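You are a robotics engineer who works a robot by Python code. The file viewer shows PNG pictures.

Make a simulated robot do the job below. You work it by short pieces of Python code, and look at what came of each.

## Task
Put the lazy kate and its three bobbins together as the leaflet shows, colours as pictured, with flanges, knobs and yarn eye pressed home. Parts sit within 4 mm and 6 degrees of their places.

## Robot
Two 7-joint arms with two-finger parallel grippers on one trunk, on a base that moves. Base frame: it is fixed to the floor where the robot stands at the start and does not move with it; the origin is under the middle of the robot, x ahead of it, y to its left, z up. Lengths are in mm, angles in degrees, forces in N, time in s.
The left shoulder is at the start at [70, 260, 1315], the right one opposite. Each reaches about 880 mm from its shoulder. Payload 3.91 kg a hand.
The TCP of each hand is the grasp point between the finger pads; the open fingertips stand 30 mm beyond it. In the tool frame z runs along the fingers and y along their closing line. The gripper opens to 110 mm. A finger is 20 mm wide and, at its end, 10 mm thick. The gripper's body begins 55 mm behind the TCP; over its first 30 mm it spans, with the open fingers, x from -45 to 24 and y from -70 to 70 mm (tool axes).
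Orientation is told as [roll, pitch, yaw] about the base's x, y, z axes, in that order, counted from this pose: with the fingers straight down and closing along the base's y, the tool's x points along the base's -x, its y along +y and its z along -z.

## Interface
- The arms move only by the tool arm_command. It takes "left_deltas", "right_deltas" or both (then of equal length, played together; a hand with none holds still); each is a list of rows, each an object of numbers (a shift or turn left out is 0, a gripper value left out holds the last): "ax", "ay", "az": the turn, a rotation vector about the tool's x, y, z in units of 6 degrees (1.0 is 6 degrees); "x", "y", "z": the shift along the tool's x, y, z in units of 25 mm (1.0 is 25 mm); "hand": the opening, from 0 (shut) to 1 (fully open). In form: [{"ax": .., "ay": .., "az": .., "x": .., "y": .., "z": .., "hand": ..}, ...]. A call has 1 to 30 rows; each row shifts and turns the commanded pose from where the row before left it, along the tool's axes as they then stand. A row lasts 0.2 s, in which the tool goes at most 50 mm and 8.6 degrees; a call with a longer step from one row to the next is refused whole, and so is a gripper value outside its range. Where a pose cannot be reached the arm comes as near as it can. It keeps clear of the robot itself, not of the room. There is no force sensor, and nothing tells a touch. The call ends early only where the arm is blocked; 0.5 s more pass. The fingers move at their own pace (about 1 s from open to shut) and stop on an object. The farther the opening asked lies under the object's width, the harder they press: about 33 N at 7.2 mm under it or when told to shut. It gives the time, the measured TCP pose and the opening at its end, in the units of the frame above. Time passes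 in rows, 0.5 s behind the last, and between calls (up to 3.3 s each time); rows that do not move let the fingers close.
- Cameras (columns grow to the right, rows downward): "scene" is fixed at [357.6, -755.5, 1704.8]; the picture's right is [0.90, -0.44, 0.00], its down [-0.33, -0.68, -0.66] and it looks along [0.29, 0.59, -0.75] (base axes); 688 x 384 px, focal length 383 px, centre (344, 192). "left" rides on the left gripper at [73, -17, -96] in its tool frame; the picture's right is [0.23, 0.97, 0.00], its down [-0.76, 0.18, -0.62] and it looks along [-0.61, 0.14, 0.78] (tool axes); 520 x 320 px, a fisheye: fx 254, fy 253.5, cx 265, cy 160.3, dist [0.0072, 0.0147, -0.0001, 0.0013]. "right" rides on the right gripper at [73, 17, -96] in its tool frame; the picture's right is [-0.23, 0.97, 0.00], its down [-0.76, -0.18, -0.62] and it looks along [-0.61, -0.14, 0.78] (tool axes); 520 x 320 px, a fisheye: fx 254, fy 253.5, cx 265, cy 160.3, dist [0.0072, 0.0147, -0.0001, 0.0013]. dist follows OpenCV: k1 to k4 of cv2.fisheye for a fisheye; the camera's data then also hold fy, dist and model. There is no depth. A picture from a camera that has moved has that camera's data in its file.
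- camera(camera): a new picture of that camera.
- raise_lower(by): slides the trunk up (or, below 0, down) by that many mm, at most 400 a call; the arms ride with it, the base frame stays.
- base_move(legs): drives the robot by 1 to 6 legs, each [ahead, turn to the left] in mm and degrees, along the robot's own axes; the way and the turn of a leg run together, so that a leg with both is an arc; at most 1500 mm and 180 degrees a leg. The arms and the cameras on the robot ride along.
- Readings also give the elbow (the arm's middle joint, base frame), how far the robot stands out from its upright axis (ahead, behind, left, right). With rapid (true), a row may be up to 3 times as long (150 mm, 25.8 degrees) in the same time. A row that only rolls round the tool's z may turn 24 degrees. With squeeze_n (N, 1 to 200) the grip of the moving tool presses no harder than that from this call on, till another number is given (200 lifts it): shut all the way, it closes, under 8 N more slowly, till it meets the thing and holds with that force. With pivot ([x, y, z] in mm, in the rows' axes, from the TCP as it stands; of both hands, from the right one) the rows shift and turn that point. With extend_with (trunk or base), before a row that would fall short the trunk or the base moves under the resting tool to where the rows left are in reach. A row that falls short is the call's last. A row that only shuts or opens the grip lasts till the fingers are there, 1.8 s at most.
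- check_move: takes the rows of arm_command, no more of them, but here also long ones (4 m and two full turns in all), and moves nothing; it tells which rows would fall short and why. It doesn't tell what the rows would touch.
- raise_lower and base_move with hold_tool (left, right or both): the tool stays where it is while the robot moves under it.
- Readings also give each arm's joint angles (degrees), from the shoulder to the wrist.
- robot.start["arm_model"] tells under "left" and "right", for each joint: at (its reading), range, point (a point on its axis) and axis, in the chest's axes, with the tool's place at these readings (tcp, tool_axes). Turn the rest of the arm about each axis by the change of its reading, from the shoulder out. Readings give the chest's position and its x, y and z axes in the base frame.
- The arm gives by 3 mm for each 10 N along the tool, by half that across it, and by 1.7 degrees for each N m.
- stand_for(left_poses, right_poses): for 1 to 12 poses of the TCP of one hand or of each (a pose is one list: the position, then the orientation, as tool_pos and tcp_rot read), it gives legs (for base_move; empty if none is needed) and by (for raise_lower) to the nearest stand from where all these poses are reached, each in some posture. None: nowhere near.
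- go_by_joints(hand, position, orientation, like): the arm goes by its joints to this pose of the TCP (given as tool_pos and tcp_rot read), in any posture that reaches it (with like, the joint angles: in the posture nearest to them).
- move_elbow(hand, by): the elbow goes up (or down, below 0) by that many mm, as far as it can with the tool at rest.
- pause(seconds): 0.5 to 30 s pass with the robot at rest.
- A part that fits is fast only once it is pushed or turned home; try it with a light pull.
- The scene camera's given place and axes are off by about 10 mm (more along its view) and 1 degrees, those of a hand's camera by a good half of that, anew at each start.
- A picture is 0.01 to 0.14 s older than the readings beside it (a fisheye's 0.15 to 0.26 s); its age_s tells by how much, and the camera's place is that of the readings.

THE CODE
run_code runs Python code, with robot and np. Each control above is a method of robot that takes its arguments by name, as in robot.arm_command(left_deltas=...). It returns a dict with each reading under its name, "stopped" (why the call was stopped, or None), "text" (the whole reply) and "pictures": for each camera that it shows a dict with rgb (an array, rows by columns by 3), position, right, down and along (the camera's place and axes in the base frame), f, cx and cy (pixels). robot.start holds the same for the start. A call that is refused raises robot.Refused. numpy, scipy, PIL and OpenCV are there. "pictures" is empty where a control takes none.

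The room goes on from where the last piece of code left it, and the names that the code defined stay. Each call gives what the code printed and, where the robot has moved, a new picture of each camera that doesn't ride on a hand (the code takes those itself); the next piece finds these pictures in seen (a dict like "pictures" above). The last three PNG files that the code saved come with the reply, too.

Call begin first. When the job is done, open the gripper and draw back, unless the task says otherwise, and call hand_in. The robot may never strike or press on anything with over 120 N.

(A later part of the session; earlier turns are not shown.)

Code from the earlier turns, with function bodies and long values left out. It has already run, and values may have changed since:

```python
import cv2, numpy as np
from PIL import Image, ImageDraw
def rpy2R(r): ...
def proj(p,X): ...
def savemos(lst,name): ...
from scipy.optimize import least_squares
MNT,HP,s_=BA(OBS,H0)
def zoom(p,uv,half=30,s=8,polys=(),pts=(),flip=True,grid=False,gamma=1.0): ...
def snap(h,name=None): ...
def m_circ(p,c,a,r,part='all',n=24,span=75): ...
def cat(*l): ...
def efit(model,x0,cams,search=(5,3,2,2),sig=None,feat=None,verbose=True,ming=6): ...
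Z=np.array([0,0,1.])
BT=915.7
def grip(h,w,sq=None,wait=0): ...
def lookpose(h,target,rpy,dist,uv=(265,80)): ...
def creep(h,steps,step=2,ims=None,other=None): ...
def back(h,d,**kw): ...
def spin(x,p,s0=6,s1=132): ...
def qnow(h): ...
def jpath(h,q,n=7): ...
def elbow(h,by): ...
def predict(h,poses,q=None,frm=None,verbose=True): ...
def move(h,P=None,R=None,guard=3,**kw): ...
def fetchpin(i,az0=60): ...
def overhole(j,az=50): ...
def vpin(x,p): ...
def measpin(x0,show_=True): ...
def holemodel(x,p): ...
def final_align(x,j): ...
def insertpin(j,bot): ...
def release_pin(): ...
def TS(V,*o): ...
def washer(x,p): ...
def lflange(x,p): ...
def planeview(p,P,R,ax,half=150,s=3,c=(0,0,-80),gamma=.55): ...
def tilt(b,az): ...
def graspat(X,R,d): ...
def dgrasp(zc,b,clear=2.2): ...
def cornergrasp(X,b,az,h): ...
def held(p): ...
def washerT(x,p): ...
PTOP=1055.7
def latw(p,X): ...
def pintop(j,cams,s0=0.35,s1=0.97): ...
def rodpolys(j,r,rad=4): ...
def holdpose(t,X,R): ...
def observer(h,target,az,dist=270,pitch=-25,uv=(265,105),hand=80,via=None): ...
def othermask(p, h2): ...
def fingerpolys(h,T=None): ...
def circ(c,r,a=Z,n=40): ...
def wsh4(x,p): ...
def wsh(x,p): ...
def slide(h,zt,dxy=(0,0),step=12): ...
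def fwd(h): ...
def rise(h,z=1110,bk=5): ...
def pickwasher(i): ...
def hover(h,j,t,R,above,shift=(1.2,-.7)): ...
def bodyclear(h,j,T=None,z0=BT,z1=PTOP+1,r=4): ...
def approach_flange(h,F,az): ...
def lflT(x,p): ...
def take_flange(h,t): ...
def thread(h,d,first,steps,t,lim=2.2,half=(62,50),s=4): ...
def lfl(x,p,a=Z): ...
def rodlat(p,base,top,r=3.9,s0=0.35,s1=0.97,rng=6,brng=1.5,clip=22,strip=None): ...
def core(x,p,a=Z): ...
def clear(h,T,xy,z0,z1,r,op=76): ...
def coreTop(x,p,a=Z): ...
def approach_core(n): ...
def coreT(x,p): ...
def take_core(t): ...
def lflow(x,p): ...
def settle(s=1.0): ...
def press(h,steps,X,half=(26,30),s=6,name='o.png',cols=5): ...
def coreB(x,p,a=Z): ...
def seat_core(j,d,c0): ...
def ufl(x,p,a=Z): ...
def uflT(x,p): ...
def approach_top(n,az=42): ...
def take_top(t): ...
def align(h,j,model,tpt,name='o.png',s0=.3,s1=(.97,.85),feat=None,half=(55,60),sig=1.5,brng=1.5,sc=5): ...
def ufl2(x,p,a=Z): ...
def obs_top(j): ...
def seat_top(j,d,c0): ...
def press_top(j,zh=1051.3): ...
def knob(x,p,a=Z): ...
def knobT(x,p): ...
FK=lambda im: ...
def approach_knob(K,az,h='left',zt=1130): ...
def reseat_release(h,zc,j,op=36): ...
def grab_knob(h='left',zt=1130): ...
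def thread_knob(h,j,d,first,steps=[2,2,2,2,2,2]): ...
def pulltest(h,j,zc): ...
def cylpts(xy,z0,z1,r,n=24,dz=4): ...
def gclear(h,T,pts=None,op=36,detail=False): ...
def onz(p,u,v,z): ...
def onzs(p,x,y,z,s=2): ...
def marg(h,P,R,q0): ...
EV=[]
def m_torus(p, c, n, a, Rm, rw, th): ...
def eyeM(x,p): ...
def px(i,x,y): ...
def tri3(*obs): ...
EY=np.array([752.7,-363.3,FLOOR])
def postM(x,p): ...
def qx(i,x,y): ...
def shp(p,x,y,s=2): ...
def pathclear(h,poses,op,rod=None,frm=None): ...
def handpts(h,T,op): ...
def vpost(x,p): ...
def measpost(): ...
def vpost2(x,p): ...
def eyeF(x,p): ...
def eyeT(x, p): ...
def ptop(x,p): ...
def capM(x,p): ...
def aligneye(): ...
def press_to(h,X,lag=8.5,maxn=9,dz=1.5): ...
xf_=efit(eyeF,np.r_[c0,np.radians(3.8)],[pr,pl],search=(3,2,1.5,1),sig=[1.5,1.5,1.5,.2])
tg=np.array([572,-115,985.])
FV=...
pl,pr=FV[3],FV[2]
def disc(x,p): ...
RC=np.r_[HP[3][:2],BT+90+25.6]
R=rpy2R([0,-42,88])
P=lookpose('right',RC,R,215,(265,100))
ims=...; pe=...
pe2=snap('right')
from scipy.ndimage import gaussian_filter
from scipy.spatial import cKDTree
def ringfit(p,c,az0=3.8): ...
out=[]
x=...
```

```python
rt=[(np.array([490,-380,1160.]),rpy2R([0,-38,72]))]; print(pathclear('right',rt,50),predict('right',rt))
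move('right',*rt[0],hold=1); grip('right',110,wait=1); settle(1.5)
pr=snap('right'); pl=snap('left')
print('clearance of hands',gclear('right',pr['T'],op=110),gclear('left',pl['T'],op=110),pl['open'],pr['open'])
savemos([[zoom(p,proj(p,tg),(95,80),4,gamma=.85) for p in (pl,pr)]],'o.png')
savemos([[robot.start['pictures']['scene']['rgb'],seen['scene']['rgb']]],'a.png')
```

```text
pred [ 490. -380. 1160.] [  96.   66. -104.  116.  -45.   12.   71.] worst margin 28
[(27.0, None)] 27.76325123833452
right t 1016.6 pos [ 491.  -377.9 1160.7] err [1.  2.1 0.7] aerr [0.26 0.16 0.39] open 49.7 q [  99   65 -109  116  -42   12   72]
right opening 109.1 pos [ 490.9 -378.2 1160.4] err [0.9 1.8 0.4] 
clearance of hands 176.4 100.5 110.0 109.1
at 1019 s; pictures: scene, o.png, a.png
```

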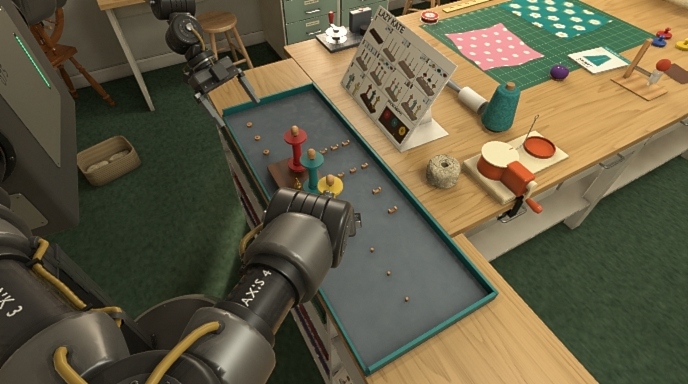

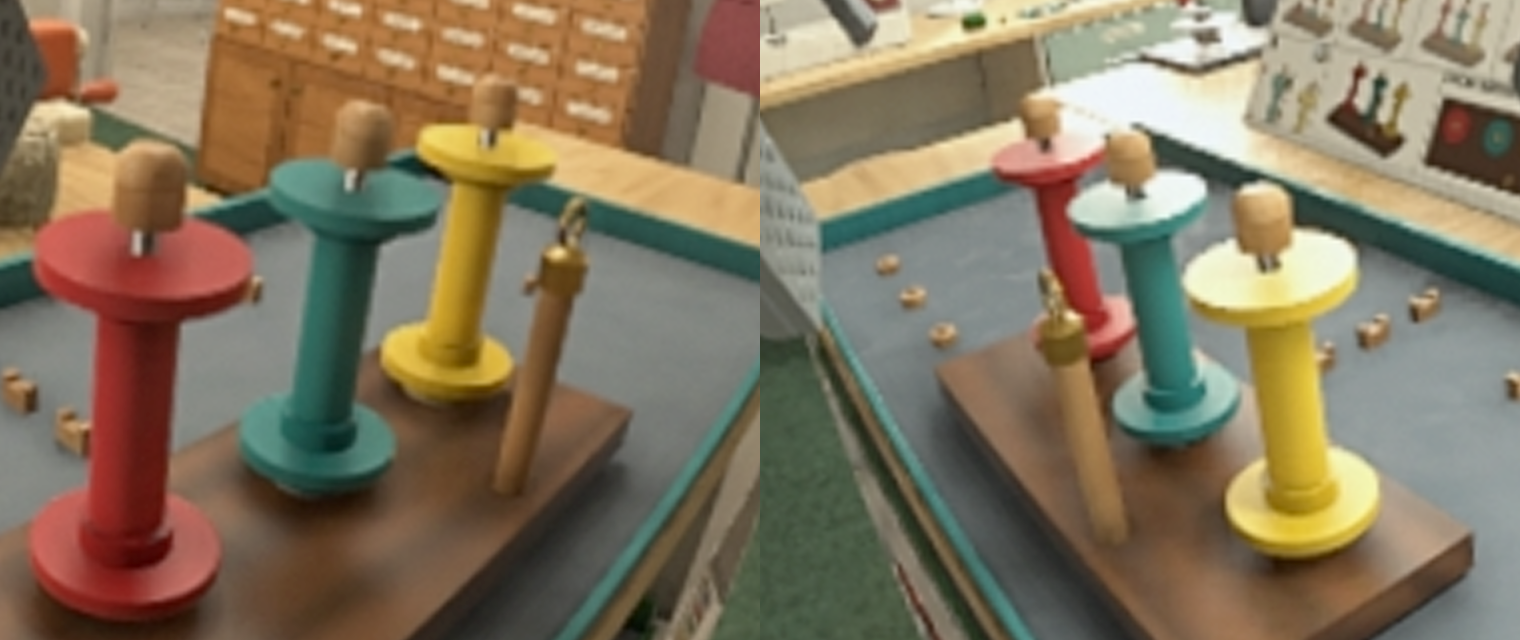

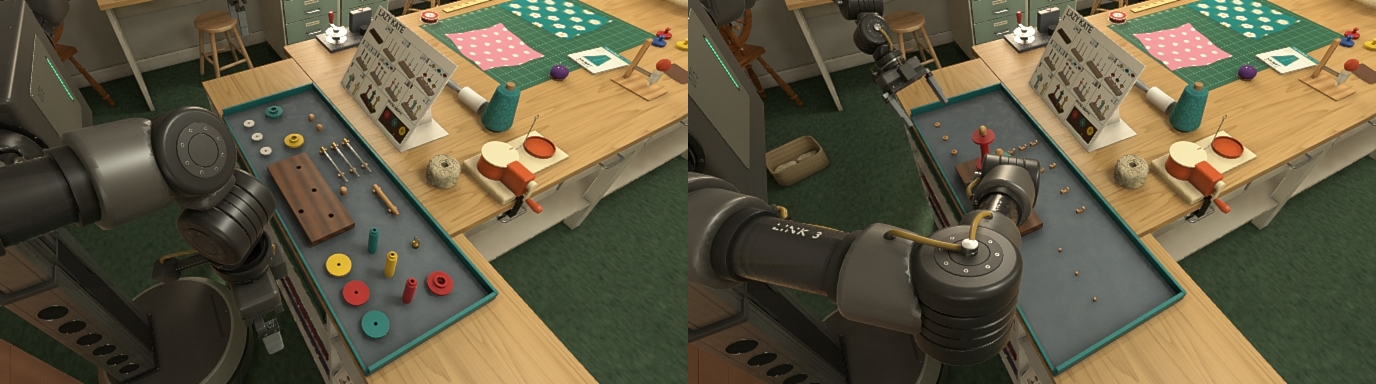

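Request:
hand_in()

```text
Handed in.
```

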